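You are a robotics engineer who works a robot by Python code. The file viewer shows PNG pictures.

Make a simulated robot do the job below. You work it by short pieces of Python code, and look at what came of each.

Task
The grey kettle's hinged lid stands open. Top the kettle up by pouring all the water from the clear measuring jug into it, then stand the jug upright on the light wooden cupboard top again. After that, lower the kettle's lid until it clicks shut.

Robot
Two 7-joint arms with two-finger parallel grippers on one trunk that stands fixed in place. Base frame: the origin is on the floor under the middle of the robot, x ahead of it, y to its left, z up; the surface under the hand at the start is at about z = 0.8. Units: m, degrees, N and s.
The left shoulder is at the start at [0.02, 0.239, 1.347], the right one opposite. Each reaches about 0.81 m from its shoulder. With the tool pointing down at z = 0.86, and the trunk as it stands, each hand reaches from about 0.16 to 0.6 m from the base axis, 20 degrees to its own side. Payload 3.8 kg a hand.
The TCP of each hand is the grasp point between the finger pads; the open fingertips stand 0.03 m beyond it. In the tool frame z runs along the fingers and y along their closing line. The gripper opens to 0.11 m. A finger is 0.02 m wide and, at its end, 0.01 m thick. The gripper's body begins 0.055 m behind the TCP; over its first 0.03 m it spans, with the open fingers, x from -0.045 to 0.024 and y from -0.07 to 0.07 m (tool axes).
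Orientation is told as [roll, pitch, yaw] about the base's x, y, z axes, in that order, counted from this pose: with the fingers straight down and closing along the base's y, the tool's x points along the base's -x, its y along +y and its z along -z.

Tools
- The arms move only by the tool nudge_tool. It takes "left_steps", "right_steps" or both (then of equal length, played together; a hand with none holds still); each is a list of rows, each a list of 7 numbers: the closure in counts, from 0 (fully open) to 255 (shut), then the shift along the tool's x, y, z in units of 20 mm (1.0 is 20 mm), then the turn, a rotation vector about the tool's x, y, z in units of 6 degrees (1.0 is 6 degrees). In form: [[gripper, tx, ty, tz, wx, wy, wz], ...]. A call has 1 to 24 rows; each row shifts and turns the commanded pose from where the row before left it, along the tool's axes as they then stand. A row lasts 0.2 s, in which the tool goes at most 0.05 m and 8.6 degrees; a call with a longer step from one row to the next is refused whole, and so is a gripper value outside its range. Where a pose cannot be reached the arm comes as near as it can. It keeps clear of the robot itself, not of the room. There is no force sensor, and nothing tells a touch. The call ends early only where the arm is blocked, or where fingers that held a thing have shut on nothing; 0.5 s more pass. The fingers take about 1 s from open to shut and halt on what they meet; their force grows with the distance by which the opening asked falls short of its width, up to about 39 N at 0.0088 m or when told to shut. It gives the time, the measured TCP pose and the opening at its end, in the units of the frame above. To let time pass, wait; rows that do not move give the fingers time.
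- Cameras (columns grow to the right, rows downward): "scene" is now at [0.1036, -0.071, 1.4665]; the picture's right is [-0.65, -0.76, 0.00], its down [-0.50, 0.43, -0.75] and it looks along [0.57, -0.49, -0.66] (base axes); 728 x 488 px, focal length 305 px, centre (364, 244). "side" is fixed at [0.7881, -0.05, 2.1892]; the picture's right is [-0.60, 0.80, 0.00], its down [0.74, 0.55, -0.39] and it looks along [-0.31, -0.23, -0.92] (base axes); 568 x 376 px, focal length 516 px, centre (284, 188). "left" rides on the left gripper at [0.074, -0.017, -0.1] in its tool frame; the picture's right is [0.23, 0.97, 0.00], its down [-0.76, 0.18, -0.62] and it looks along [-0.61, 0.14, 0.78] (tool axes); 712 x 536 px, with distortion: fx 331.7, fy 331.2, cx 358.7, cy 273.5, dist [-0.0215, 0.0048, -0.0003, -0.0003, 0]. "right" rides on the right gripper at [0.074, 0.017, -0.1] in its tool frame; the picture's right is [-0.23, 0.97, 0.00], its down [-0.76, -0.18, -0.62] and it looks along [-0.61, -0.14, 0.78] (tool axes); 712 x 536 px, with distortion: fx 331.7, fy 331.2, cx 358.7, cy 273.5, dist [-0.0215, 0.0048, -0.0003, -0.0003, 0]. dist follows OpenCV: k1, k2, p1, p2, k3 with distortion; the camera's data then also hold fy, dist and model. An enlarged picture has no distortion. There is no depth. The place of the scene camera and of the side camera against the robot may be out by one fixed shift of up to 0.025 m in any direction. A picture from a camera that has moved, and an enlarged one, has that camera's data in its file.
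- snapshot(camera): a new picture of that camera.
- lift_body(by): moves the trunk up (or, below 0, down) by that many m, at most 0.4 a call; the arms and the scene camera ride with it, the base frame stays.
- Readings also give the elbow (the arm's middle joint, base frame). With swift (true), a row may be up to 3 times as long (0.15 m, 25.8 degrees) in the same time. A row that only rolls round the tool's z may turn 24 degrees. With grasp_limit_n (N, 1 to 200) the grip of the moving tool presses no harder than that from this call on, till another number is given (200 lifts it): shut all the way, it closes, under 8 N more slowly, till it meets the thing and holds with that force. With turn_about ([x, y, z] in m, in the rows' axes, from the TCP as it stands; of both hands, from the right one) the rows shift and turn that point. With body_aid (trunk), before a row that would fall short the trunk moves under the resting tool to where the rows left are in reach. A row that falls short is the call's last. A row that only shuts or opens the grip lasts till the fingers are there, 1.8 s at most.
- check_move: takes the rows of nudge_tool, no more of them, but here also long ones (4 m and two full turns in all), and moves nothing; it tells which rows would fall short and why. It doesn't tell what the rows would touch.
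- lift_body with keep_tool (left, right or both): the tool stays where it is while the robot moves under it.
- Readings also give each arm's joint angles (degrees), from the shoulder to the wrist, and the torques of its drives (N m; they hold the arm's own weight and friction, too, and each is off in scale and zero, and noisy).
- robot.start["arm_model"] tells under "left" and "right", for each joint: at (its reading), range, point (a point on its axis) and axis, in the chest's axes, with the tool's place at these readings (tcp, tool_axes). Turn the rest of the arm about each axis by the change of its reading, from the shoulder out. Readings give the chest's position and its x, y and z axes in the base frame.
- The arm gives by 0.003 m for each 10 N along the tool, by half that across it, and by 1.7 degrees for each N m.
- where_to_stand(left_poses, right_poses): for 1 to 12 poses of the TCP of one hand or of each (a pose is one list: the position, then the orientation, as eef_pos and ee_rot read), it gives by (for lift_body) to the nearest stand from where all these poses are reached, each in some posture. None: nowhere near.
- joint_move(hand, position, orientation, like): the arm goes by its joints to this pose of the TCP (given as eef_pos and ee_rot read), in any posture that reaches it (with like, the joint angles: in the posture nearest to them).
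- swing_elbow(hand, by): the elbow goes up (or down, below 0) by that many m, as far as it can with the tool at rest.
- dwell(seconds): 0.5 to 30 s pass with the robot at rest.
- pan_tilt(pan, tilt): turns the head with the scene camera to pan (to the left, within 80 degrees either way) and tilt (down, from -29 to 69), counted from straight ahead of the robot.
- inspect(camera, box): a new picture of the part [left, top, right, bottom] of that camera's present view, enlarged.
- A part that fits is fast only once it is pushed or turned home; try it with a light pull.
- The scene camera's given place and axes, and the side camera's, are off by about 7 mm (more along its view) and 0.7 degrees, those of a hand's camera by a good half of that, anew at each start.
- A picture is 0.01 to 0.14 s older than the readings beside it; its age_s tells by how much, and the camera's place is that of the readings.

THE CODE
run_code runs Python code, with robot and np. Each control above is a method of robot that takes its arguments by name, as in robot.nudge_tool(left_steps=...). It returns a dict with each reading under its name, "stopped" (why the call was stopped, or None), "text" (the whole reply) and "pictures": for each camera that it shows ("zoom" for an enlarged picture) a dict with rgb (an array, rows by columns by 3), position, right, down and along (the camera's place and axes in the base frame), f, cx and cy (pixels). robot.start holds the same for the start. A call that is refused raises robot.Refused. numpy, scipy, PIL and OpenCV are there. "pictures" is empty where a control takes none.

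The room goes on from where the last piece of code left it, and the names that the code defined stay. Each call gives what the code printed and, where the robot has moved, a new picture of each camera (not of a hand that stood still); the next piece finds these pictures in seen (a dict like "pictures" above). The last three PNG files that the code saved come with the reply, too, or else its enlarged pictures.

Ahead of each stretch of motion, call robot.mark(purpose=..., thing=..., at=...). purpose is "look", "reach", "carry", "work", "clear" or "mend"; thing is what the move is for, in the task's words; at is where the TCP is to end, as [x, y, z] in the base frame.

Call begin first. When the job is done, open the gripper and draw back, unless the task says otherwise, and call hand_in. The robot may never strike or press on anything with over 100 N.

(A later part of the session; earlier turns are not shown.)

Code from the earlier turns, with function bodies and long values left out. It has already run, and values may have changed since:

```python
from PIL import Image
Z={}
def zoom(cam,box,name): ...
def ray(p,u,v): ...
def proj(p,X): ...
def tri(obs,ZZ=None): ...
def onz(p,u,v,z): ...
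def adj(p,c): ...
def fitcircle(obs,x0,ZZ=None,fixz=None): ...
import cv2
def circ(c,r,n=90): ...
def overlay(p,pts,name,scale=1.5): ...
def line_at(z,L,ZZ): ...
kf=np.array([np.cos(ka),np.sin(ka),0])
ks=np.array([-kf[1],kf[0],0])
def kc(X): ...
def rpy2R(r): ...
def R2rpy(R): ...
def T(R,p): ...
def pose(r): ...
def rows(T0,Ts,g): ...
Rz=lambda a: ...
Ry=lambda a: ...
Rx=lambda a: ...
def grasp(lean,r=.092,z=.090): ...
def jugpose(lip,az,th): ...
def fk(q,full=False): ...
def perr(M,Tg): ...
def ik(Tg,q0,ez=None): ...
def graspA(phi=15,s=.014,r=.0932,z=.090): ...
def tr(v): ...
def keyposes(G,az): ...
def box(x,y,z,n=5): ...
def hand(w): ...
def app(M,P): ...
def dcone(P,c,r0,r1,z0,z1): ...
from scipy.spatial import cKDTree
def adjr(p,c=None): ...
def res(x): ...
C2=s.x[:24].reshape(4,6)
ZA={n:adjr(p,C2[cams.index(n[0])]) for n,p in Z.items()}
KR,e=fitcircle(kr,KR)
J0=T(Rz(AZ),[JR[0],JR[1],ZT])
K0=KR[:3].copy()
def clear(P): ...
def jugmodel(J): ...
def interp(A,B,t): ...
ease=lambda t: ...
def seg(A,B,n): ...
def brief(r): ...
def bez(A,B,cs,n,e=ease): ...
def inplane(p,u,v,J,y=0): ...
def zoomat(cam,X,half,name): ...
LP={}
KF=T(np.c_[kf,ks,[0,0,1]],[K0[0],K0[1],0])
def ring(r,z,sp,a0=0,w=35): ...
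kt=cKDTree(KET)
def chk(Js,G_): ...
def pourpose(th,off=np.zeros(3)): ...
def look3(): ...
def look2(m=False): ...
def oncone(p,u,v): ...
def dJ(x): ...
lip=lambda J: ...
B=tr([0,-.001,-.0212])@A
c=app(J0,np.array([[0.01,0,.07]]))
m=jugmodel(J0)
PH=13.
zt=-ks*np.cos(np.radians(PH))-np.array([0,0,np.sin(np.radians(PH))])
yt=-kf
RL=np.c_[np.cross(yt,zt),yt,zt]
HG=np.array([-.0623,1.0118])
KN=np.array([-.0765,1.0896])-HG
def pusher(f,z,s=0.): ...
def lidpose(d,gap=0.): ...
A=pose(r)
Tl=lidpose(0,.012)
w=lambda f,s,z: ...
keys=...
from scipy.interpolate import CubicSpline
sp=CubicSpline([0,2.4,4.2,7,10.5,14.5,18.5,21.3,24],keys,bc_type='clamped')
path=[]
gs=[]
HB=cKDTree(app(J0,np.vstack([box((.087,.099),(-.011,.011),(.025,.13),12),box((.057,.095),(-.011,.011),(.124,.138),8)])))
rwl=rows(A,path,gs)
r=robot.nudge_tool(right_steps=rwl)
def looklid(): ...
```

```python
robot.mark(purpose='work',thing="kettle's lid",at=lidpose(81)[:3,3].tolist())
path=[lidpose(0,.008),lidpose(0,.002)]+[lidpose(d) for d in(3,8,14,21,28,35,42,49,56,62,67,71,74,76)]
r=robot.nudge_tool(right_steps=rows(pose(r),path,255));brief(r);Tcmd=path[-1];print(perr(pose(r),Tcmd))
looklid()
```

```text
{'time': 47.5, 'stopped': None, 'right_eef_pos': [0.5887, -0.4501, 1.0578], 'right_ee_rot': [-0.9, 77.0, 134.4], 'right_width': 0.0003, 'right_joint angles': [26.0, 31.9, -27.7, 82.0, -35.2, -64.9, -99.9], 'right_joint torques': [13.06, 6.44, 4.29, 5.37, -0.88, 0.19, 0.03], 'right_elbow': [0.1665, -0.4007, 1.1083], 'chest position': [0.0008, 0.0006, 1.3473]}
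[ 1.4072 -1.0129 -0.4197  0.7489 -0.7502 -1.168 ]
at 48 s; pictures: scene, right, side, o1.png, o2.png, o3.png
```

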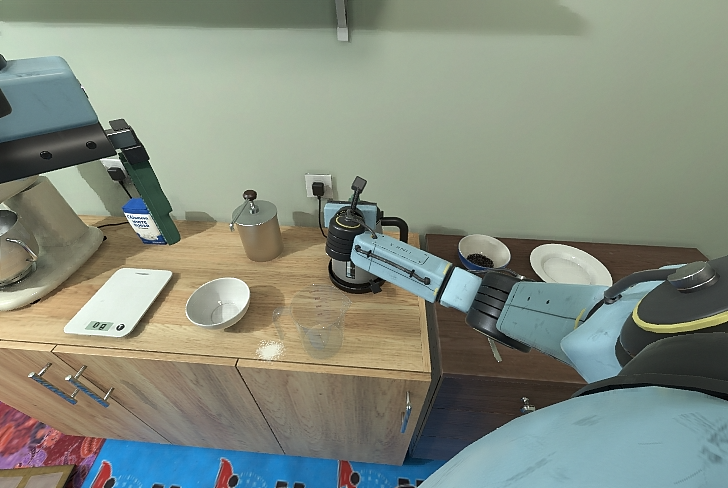

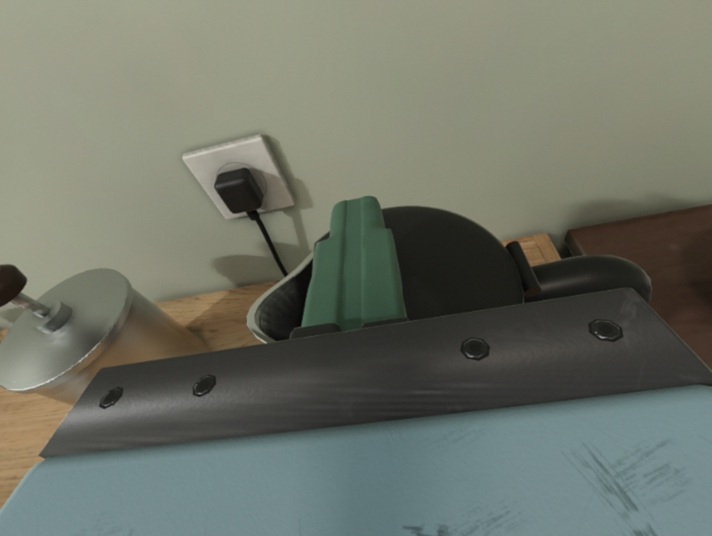

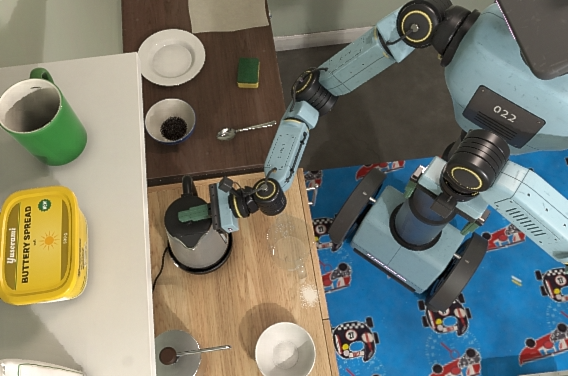

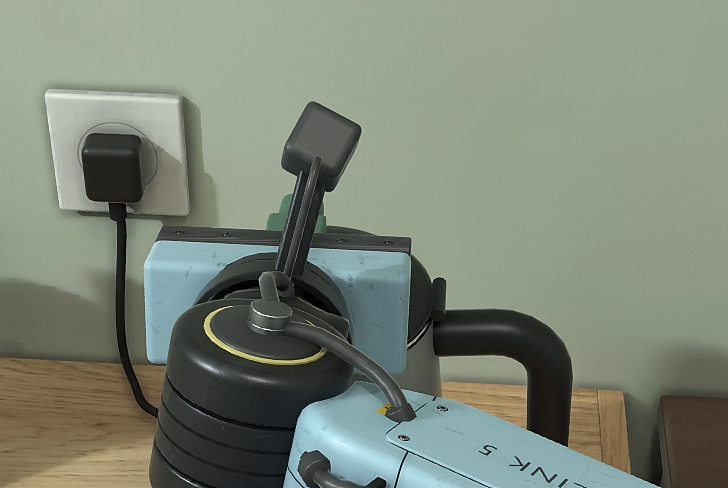

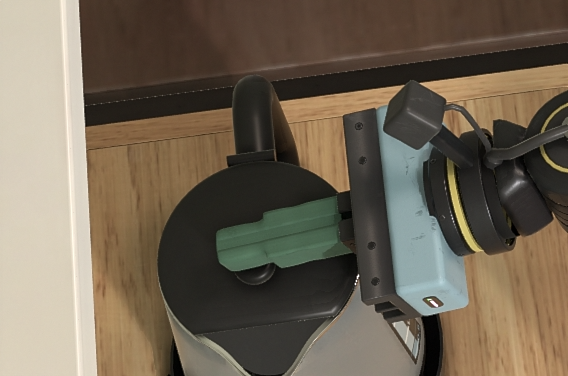

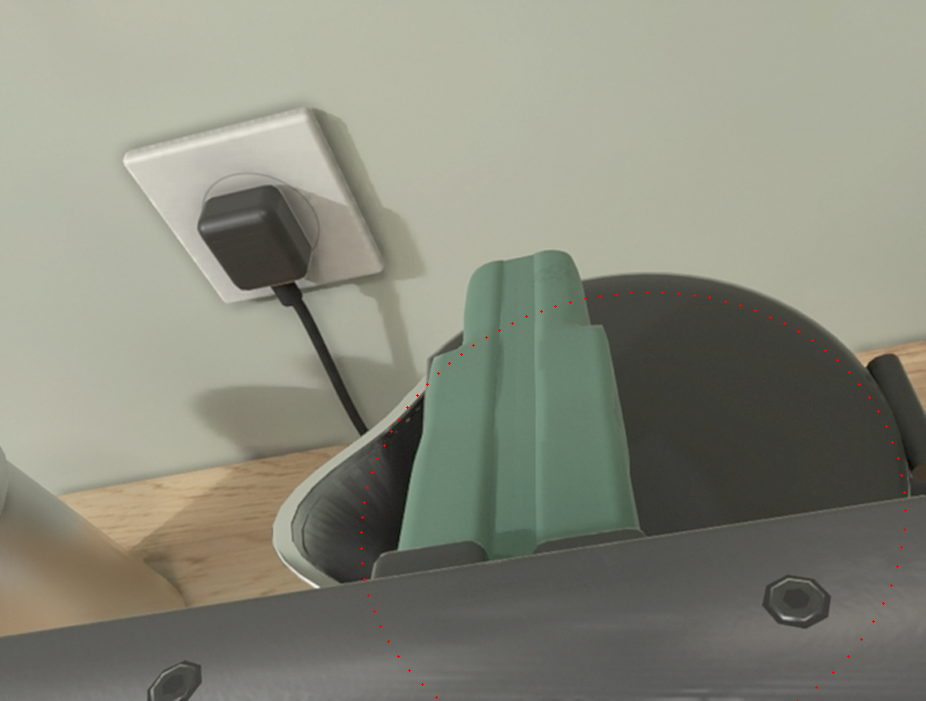

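```python
def lidpt(X,d):
    k=kc(X);c,s_=np.cos(np.radians(d)),np.sin(np.radians(d));p=HG+np.array([[c,s_],[-s_,c]])@(k[[0,2]]-HG);return w(p[0],k[1],p[1])
X,e=tri({'r9':(430/1.3,360/1.3),'d9':(195,334)},ZA);print(kc(X),e)
for d in(72,74,76,78,80,82):print(d,kc(lidpt(LP['c1'],d)),proj(ZA['r9'],lidpt(LP['c1'],d))*1.3,proj(ZA['d9'],lidpt(LP['knobtop'],d)))
def jac(q):
    M=fk(q);return np.array([perr(fk(q+np.eye(7)[i]*.01),M)[:3]/1000/np.radians(.01) for i in range(7)])
tq0=np.array(r['right_joint torques']);print(jac(np.array(r['right_joint angles'])))
def gam(p,n): Image.fromarray((255*(p['rgb']/255.)**.65).astype('uint8')).save(n+'.png')
def lookgap():
    a=robot.inspect(camera='left',box=[0,150,110,250])['pictures']['zoom'];gam(a,'o1')
    b=robot.inspect(camera='side',box=[160,190,230,255])['pictures']['zoom'];gam(b,'o2')
    c=robot.inspect(camera='right',box=[230,190,450,350])['pictures']['zoom'];gam(c,'o3');return a,b,c
V0=lookgap()
```

```text
[ 0.0426 -0.0398  1.0146] {'r9': [0.2, 1.9, -0.7], 'd9': [-0.2, -1.9, 0.7]}
72 [ 0.042  -0.0398  1.0301] [[406.5707 323.2503]] [[246.142  243.6237]]
74 [ 0.0426 -0.0398  1.0265] [[409.482  334.2572]] [[247.0355 247.1982]]
76 [ 0.043  -0.0398  1.0228] [[412.8189 344.8744]] [[247.927  250.6436]]
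78 [ 0.0433 -0.0398  1.0191] [[416.5585 355.1078]] [[248.8153 253.9556]]
80 [ 0.0435 -0.0398  1.0154] [[420.6789 364.9639]] [[249.6992 257.1303]]
82 [ 0.0436 -0.0398  1.0117] [[425.1594 374.4493]] [[250.5774 260.164 ]]
[[ 0.2892  0.      0.5671]
 [-0.0928 -0.5085  0.1903]
 [-0.0087 -0.3251  0.2209]
 [ 0.0693  0.2726  0.3047]
 [-0.0058  0.0483 -0.1651]
 [ 0.137   0.1276  0.0325]
 [-0.     -0.     -0.    ]]
at 48 s; pictures: o1.png, o2.png, o3.png
```

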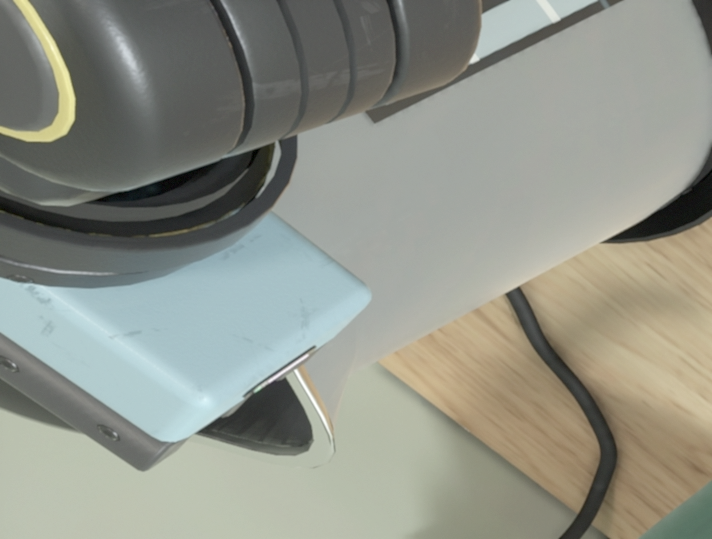

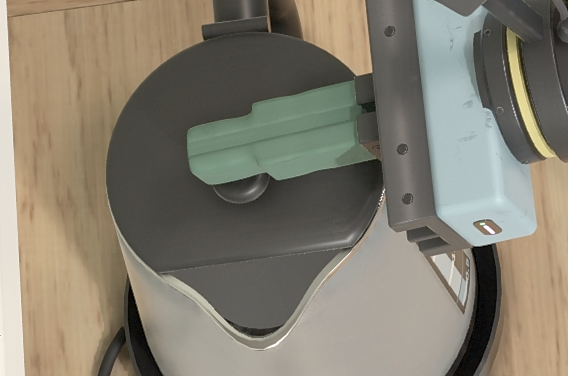

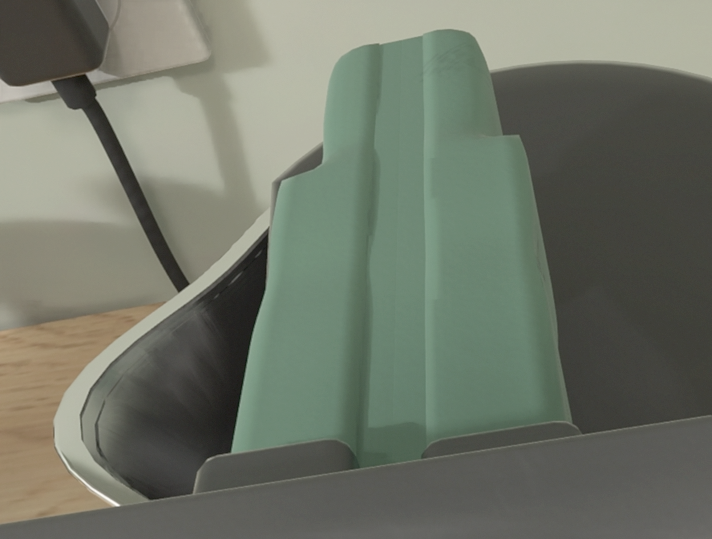

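```python
A=pose(r);B=tr(.003*kf+[0,0,-.009])@A
r=robot.nudge_tool(right_steps=rows(A,seg(A,B,5),255));brief(r);print(perr(pose(r),B))
def force(r):
    Jm=jac(np.array(r['right_joint angles']));return np.linalg.lstsq(Jm,np.array(r['right_joint torques'])-tq0,rcond=None)[0]
print('force',force(r))
V1=lookgap()
```

```text
{'time': 48.8, 'stopped': None, 'right_eef_pos': [0.5894, -0.4505, 1.0572], 'right_ee_rot': [0.3, 77.9, 134.9], 'right_width': 0.0003, 'right_joint angles': [26.6, 31.2, -28.1, 80.2, -36.8, -64.5, -98.9], 'right_joint torques': [7.02, 1.47, 0.84, 2.37, 1.46, 0.54, 0.04], 'right_elbow': [0.1705, -0.3923, 1.1052], 'chest position': [-0.0011, -0.0004, 1.3475]}
[-1.4027 -2.5398  8.4    -4.3118 -2.3403 -3.5152]
force [  5.0326   3.0007 -13.3022]
at 49 s; pictures: scene, side, o1.png, o2.png, o3.png
```

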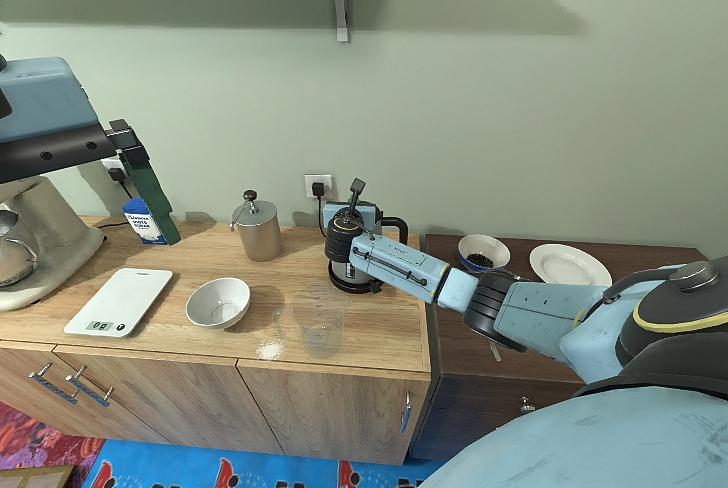

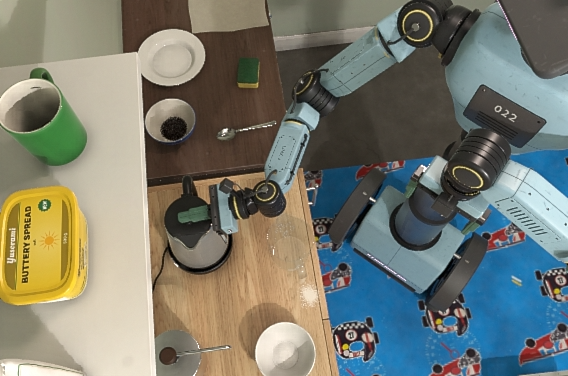

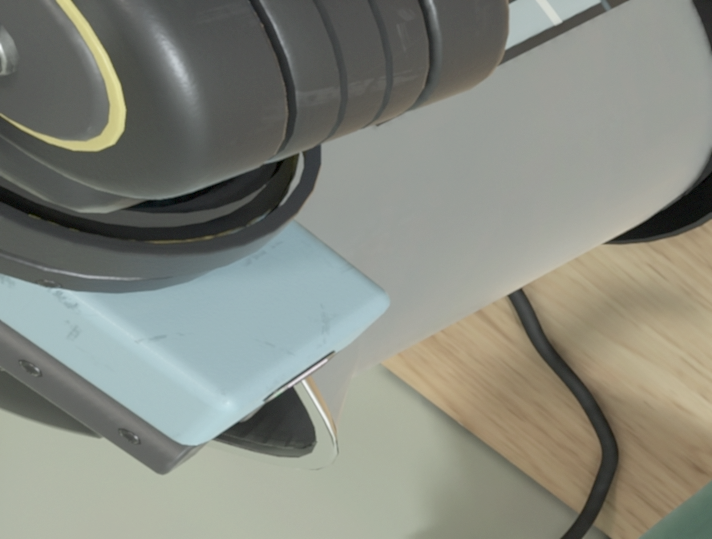

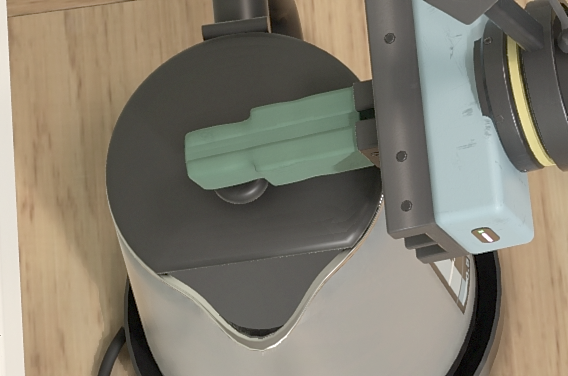

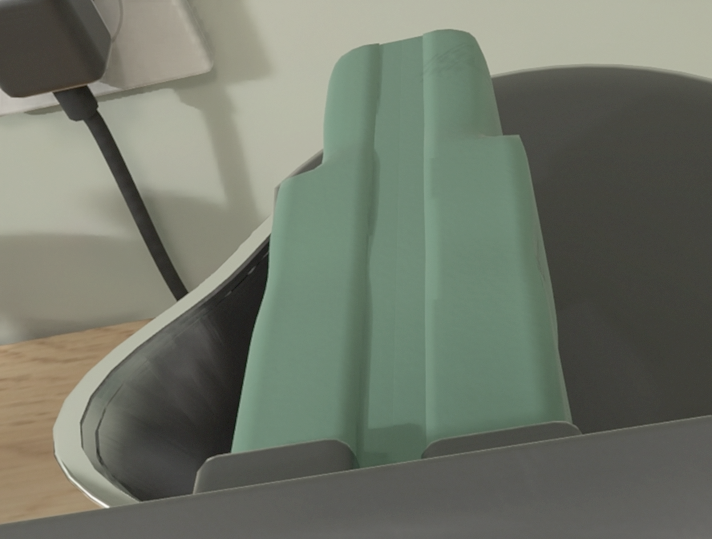

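```python
q=np.array(r['right_joint angles']);M=fk(q)
J6=np.array([perr(fk(q+np.eye(7)[i]*.01),M)/np.radians(.01) for i in range(7)]).T
dt=np.array(r['right_joint torques'])-tq0;obs=-perr(pose(r),B)
Am=np.c_[J6[:,:4]@dt[:4],J6[:,4:]@dt[4:]];c=np.linalg.lstsq(Am,obs,rcond=None)[0];print(1/c,Am@c,obs)
Cj=np.diag([c[0]]*4+[c[1]]*3);Cx=J6[:3]@Cj@jac(q);print(Cx)
print(Cx@[0,0,-13],Cx@[0,0,-25],dt,jac(q)@force(r))
for i,n in((1,'o1'),(2,'o2')):
    a,b=V0[i]['rgb'],V1[i]['rgb']
    sl=(slice(190,360),slice(120,400)) if i==1 else (slice(120,300),slice(180,400))
    im=np.hstack([a[sl],b[sl]]);Image.fromarray(cv2.resize((255*(im/255.)**.65).astype('uint8'),None,fx=2.3,fy=2.3,interpolation=cv2.INTER_CUBIC)).save(n+'.png')
```

```text
[1309.0504  150.4531] [-0.9087  3.1772 -7.1237  5.0407  3.5604  1.5637] [ 1.4027  2.5398 -8.4     4.3118  2.3403  3.5152]
[[ 0.2023  0.1704  0.1621]
 [ 0.1704  0.4618 -0.0891]
 [ 0.1621 -0.0891  0.5696]]
[-2.107   1.158  -7.4048] [ -4.052    2.227  -14.2399] [-6.04 -4.97 -3.45 -3.    2.34  0.35  0.01] [-6.1167 -4.5502 -3.878  -2.8701  2.3021  0.6967 -0.0001]
at 49 s; pictures: o1.png, o2.png
```

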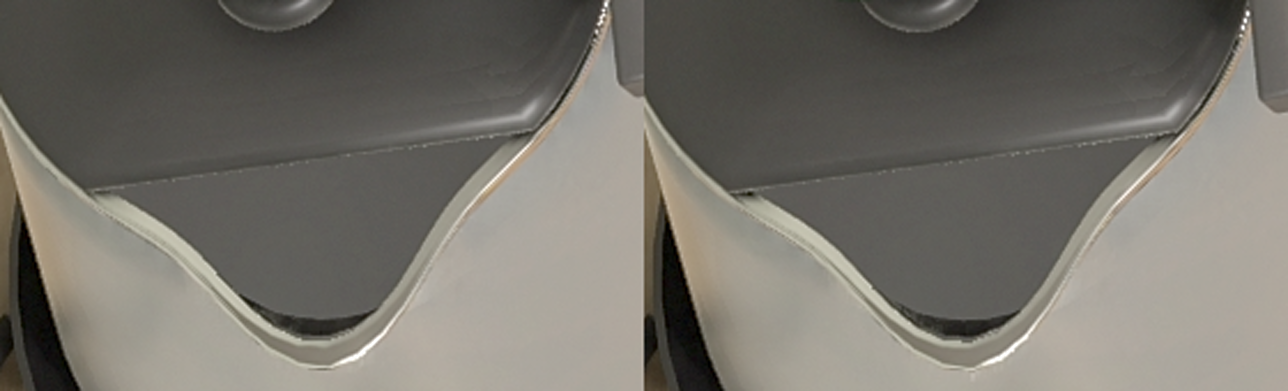

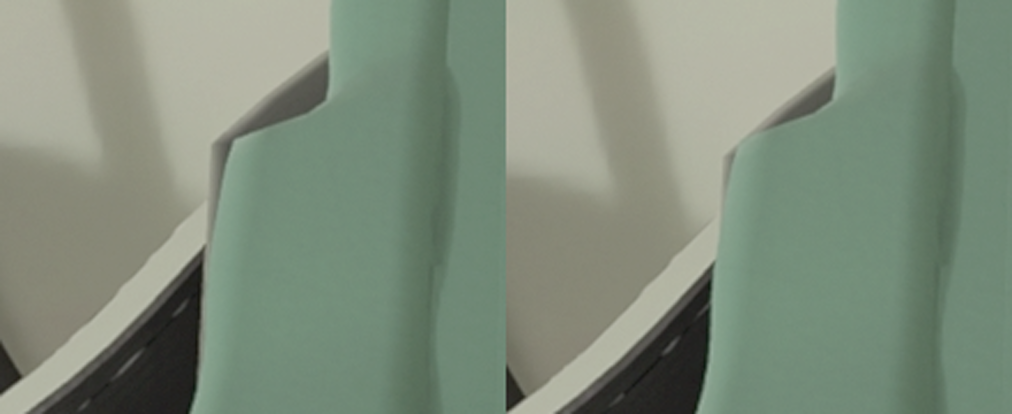

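```python
B2=tr([-.004,-.0015,-.0075])@B
r=robot.nudge_tool(right_steps=rows(B,seg(B,B2,5),255));brief(r);print(perr(pose(r),B2),kc((pose(r)@tr([-.01,0,.02]))[:3,3]))
print('force',force(r))
V2=lookgap()
for i,n in((1,'o1'),(2,'o2')):
    sl=(slice(190,360),slice(120,400)) if i==1 else (slice(120,300),slice(180,400))
    im=np.hstack([V[i]['rgb'][sl] for V in(V1,V2)]);Image.fromarray(cv2.resize((255*(im/255.)**.65).astype('uint8'),None,fx=2.3,fy=2.3,interpolation=cv2.INTER_CUBIC)).save(n+'.png')
```

```text
{'time': 49.9, 'stopped': None, 'right_eef_pos': [0.588, -0.4517, 1.0566], 'right_ee_rot': [-1.4, 78.7, 133.7], 'right_width': 0.0003, 'right_joint angles': [26.2, 31.3, -28.2, 80.0, -38.1, -63.7, -97.6], 'right_joint torques': [-1.93, 1.8, -0.61, -1.67, 3.19, -0.93, -0.02], 'right_elbow': [0.1672, -0.394, 1.1051], 'chest position': [-0.0019, 0.0015, 1.3468]}
[ 1.1973 -2.2398 15.3    -6.0144 -6.5849 -1.1055] [ 0.0076 -0.0054  1.0429]
force [ -5.8932   1.2098 -23.0806]
at 50 s; pictures: scene, side, o3.png, o1.png, o2.png
```

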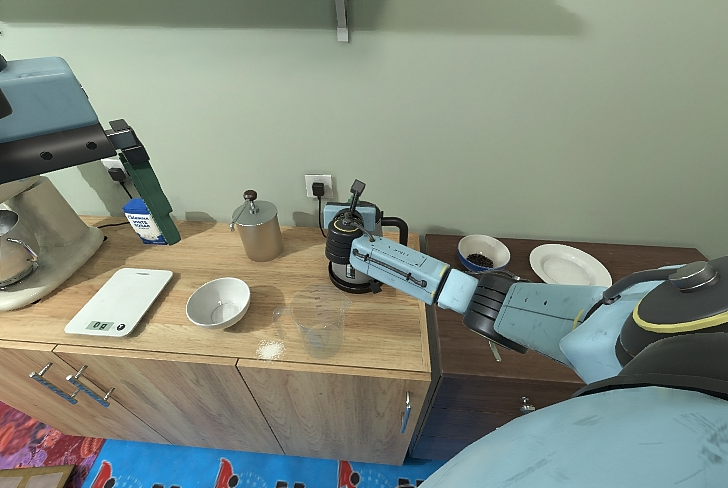

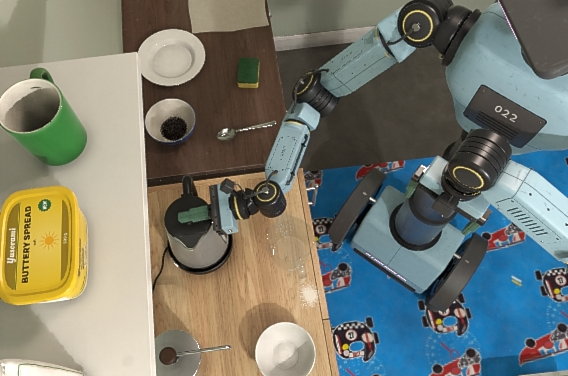

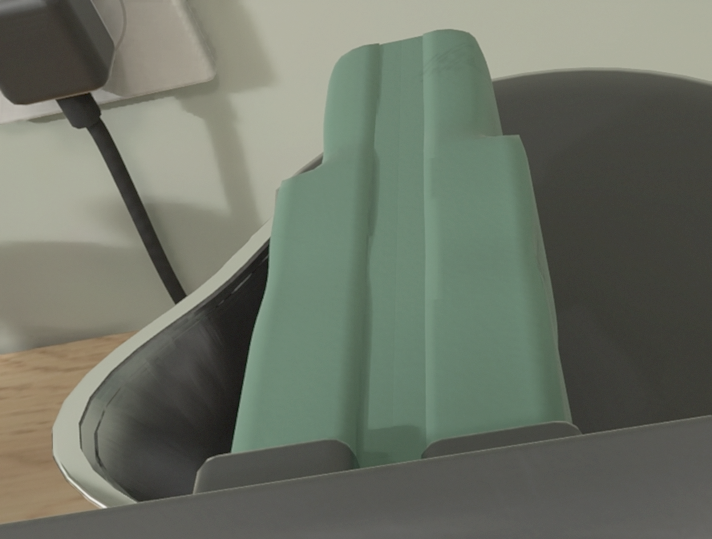

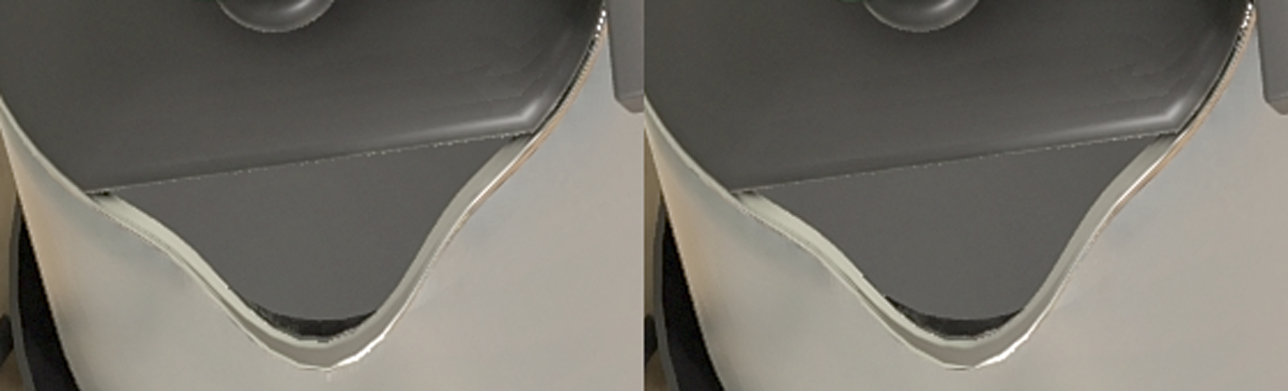

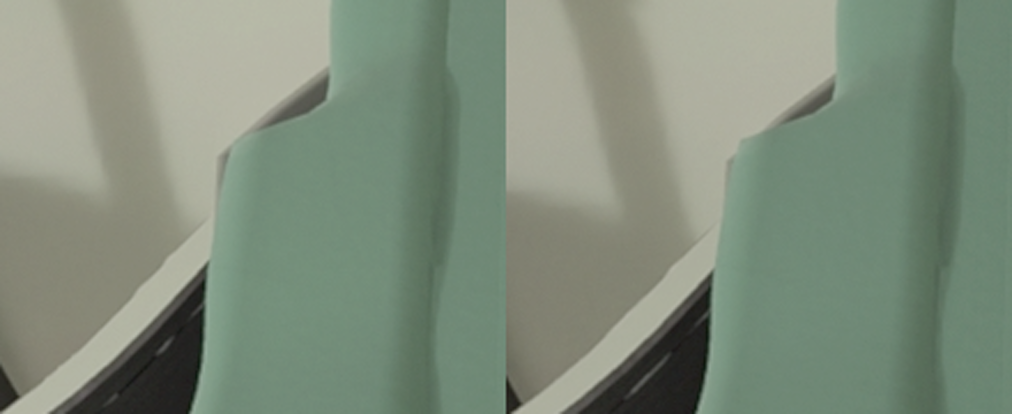

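```python
E=T(Rz(8)@RL,w(-.085,.17,1.085))
path=bez(B2,E,[B2[:3,3]+[0.003,0,.075],w(-.01,.09,1.10)],13)
for M in path[:7]:print(kc((M@tr([-.01,0,.03]))[:3,3]))
rwe=rows(B2,path,[255]*4+[0]*9);print(robot.check_move(right_steps=rwe)['text'])
robot.mark(purpose='clear',thing="kettle's lid",at=E[:3,3].tolist())
r=robot.nudge_tool(right_steps=rwe);brief(r)
c=np.array([w(0,0,1.015)])
gam(zoomat('scene',c,24,'sF'),'o1');gam(zoomat('right',c,85,'rF'),'o2')
p=robot.inspect(camera='left',box=[0,150,90,240])['pictures']['zoom'];ZA['lF']=adjr(p,C2[2]);gam(p,'o3')
```

```text
[ 0.0085 -0.0123  1.028 ]
[ 0.0087 -0.0119  1.0368]
[ 0.0085 -0.0095  1.049 ]
[ 0.0071 -0.0033  1.0616]
[0.0035 0.0079 1.072 ]
[-0.003   0.0246  1.0787]
[-0.0129  0.0456  1.0812]
every row is in reach
{'time': 53.0, 'stopped': None, 'right_eef_pos': [0.4107, -0.4082, 1.0852], 'right_ee_rot': [0.4, 76.6, 144.0], 'right_width': 0.1098, 'right_joint angles': [-7.2, 48.4, -20.2, 127.0, -34.0, -77.8, -99.0], 'right_joint torques': [5.65, 8.09, 4.41, 4.99, -0.8, 0.13, -0.04], 'right_elbow': [0.0178, -0.471, 1.1244], 'chest position': [-0.0008, -0.0001, 1.3471]}
at 53 s; pictures: scene, right, side, o1.png, o2.png, o3.png
```

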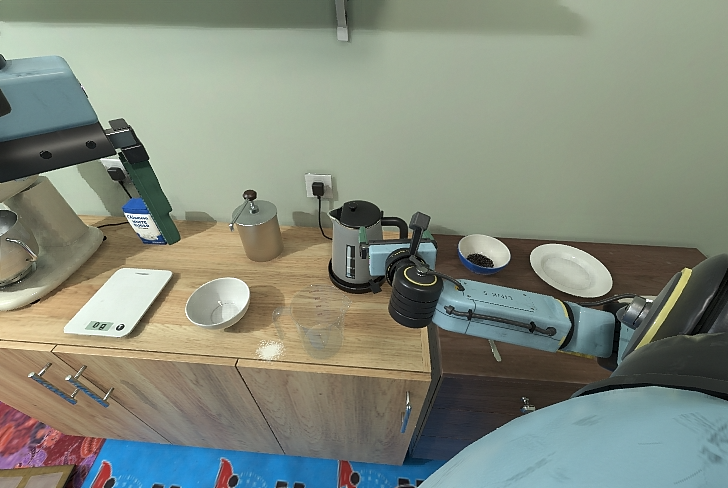

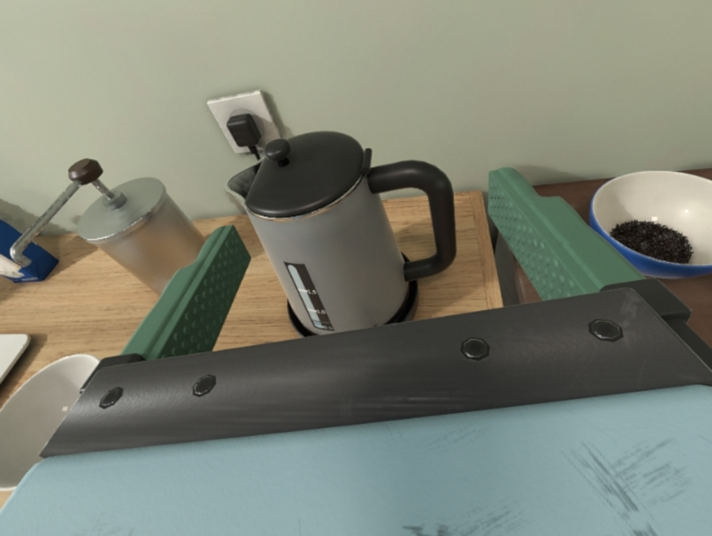

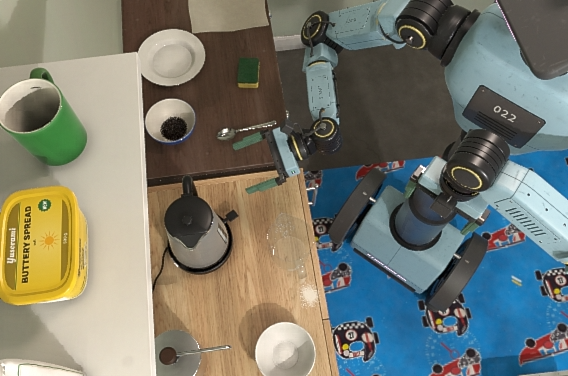

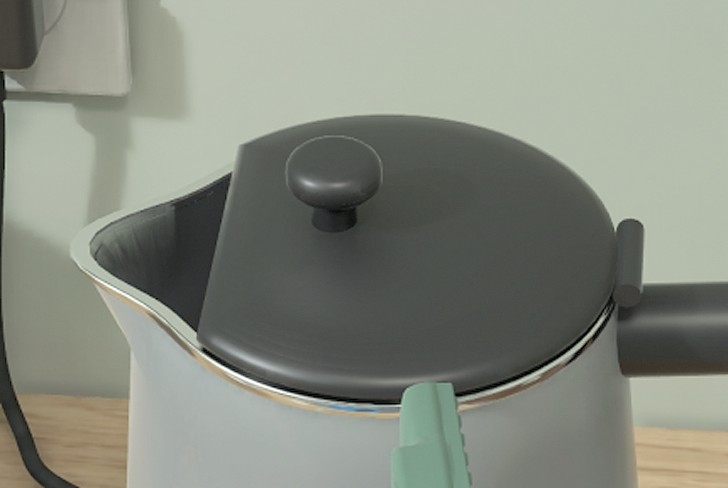

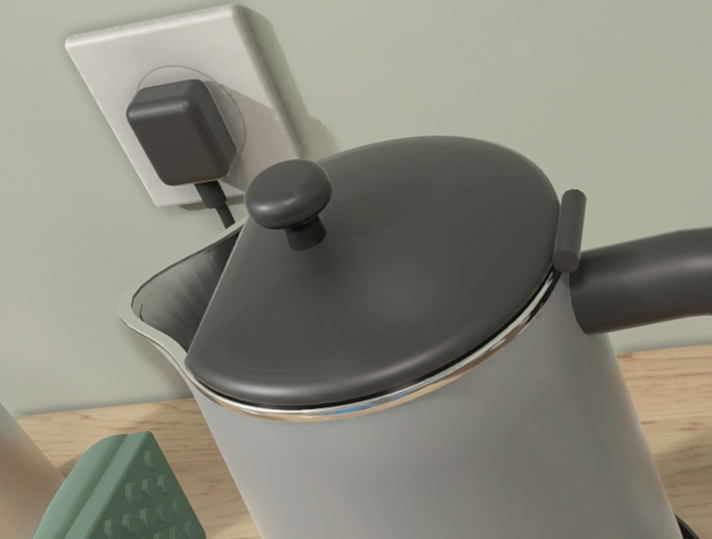

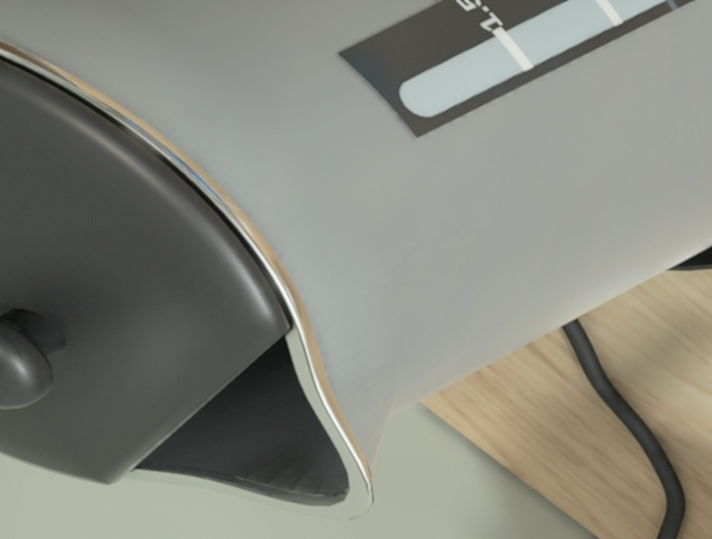

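```python
p=robot.inspect(camera='right',box=[232,160,382,235])['pictures']['zoom'];gam(p,'o1')
a=robot.inspect(camera='side',box=[140,165,260,285])['pictures']['zoom'];b=robot.inspect(camera='side',box=[160,190,230,255])['pictures']['zoom']
Image.fromarray(np.vstack([np.hstack([Z['d_ket']['rgb'],a['rgb']]),np.hstack([V2[1]['rgb'],b['rgb']])])).save('o2.png')
p=robot.inspect(camera='left',box=[0,30,300,260])['pictures']['zoom'];Image.fromarray(p['rgb']).save('o3.png')
```

```text
at 53 s; pictures: o1.png, o2.png, o3.png
```

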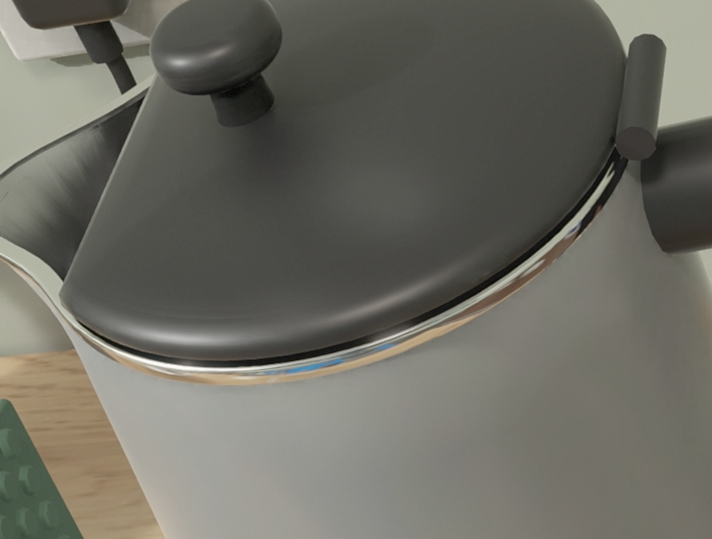

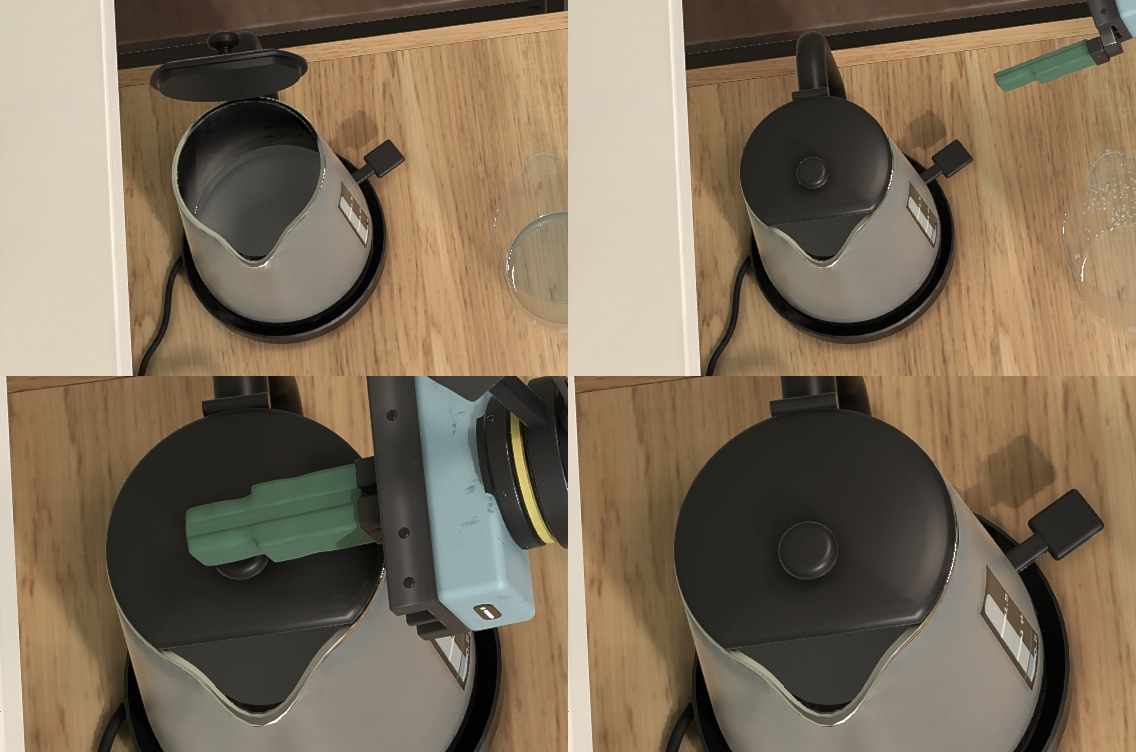

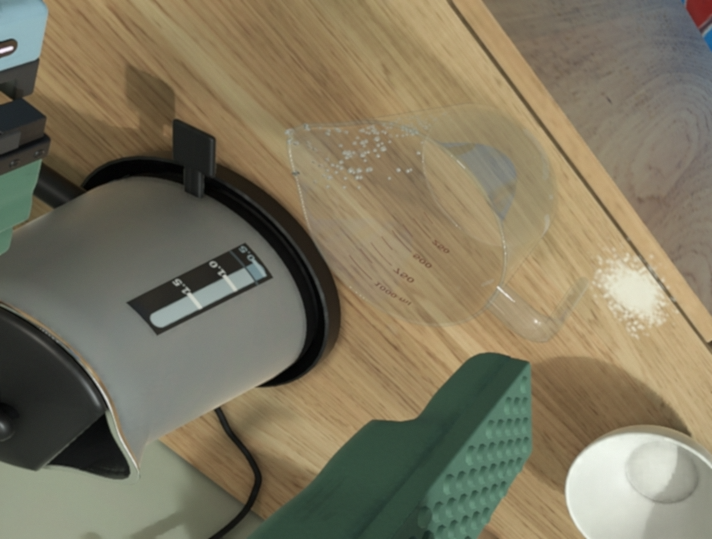

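Request:
hand_in()

```text
Handed in.
```

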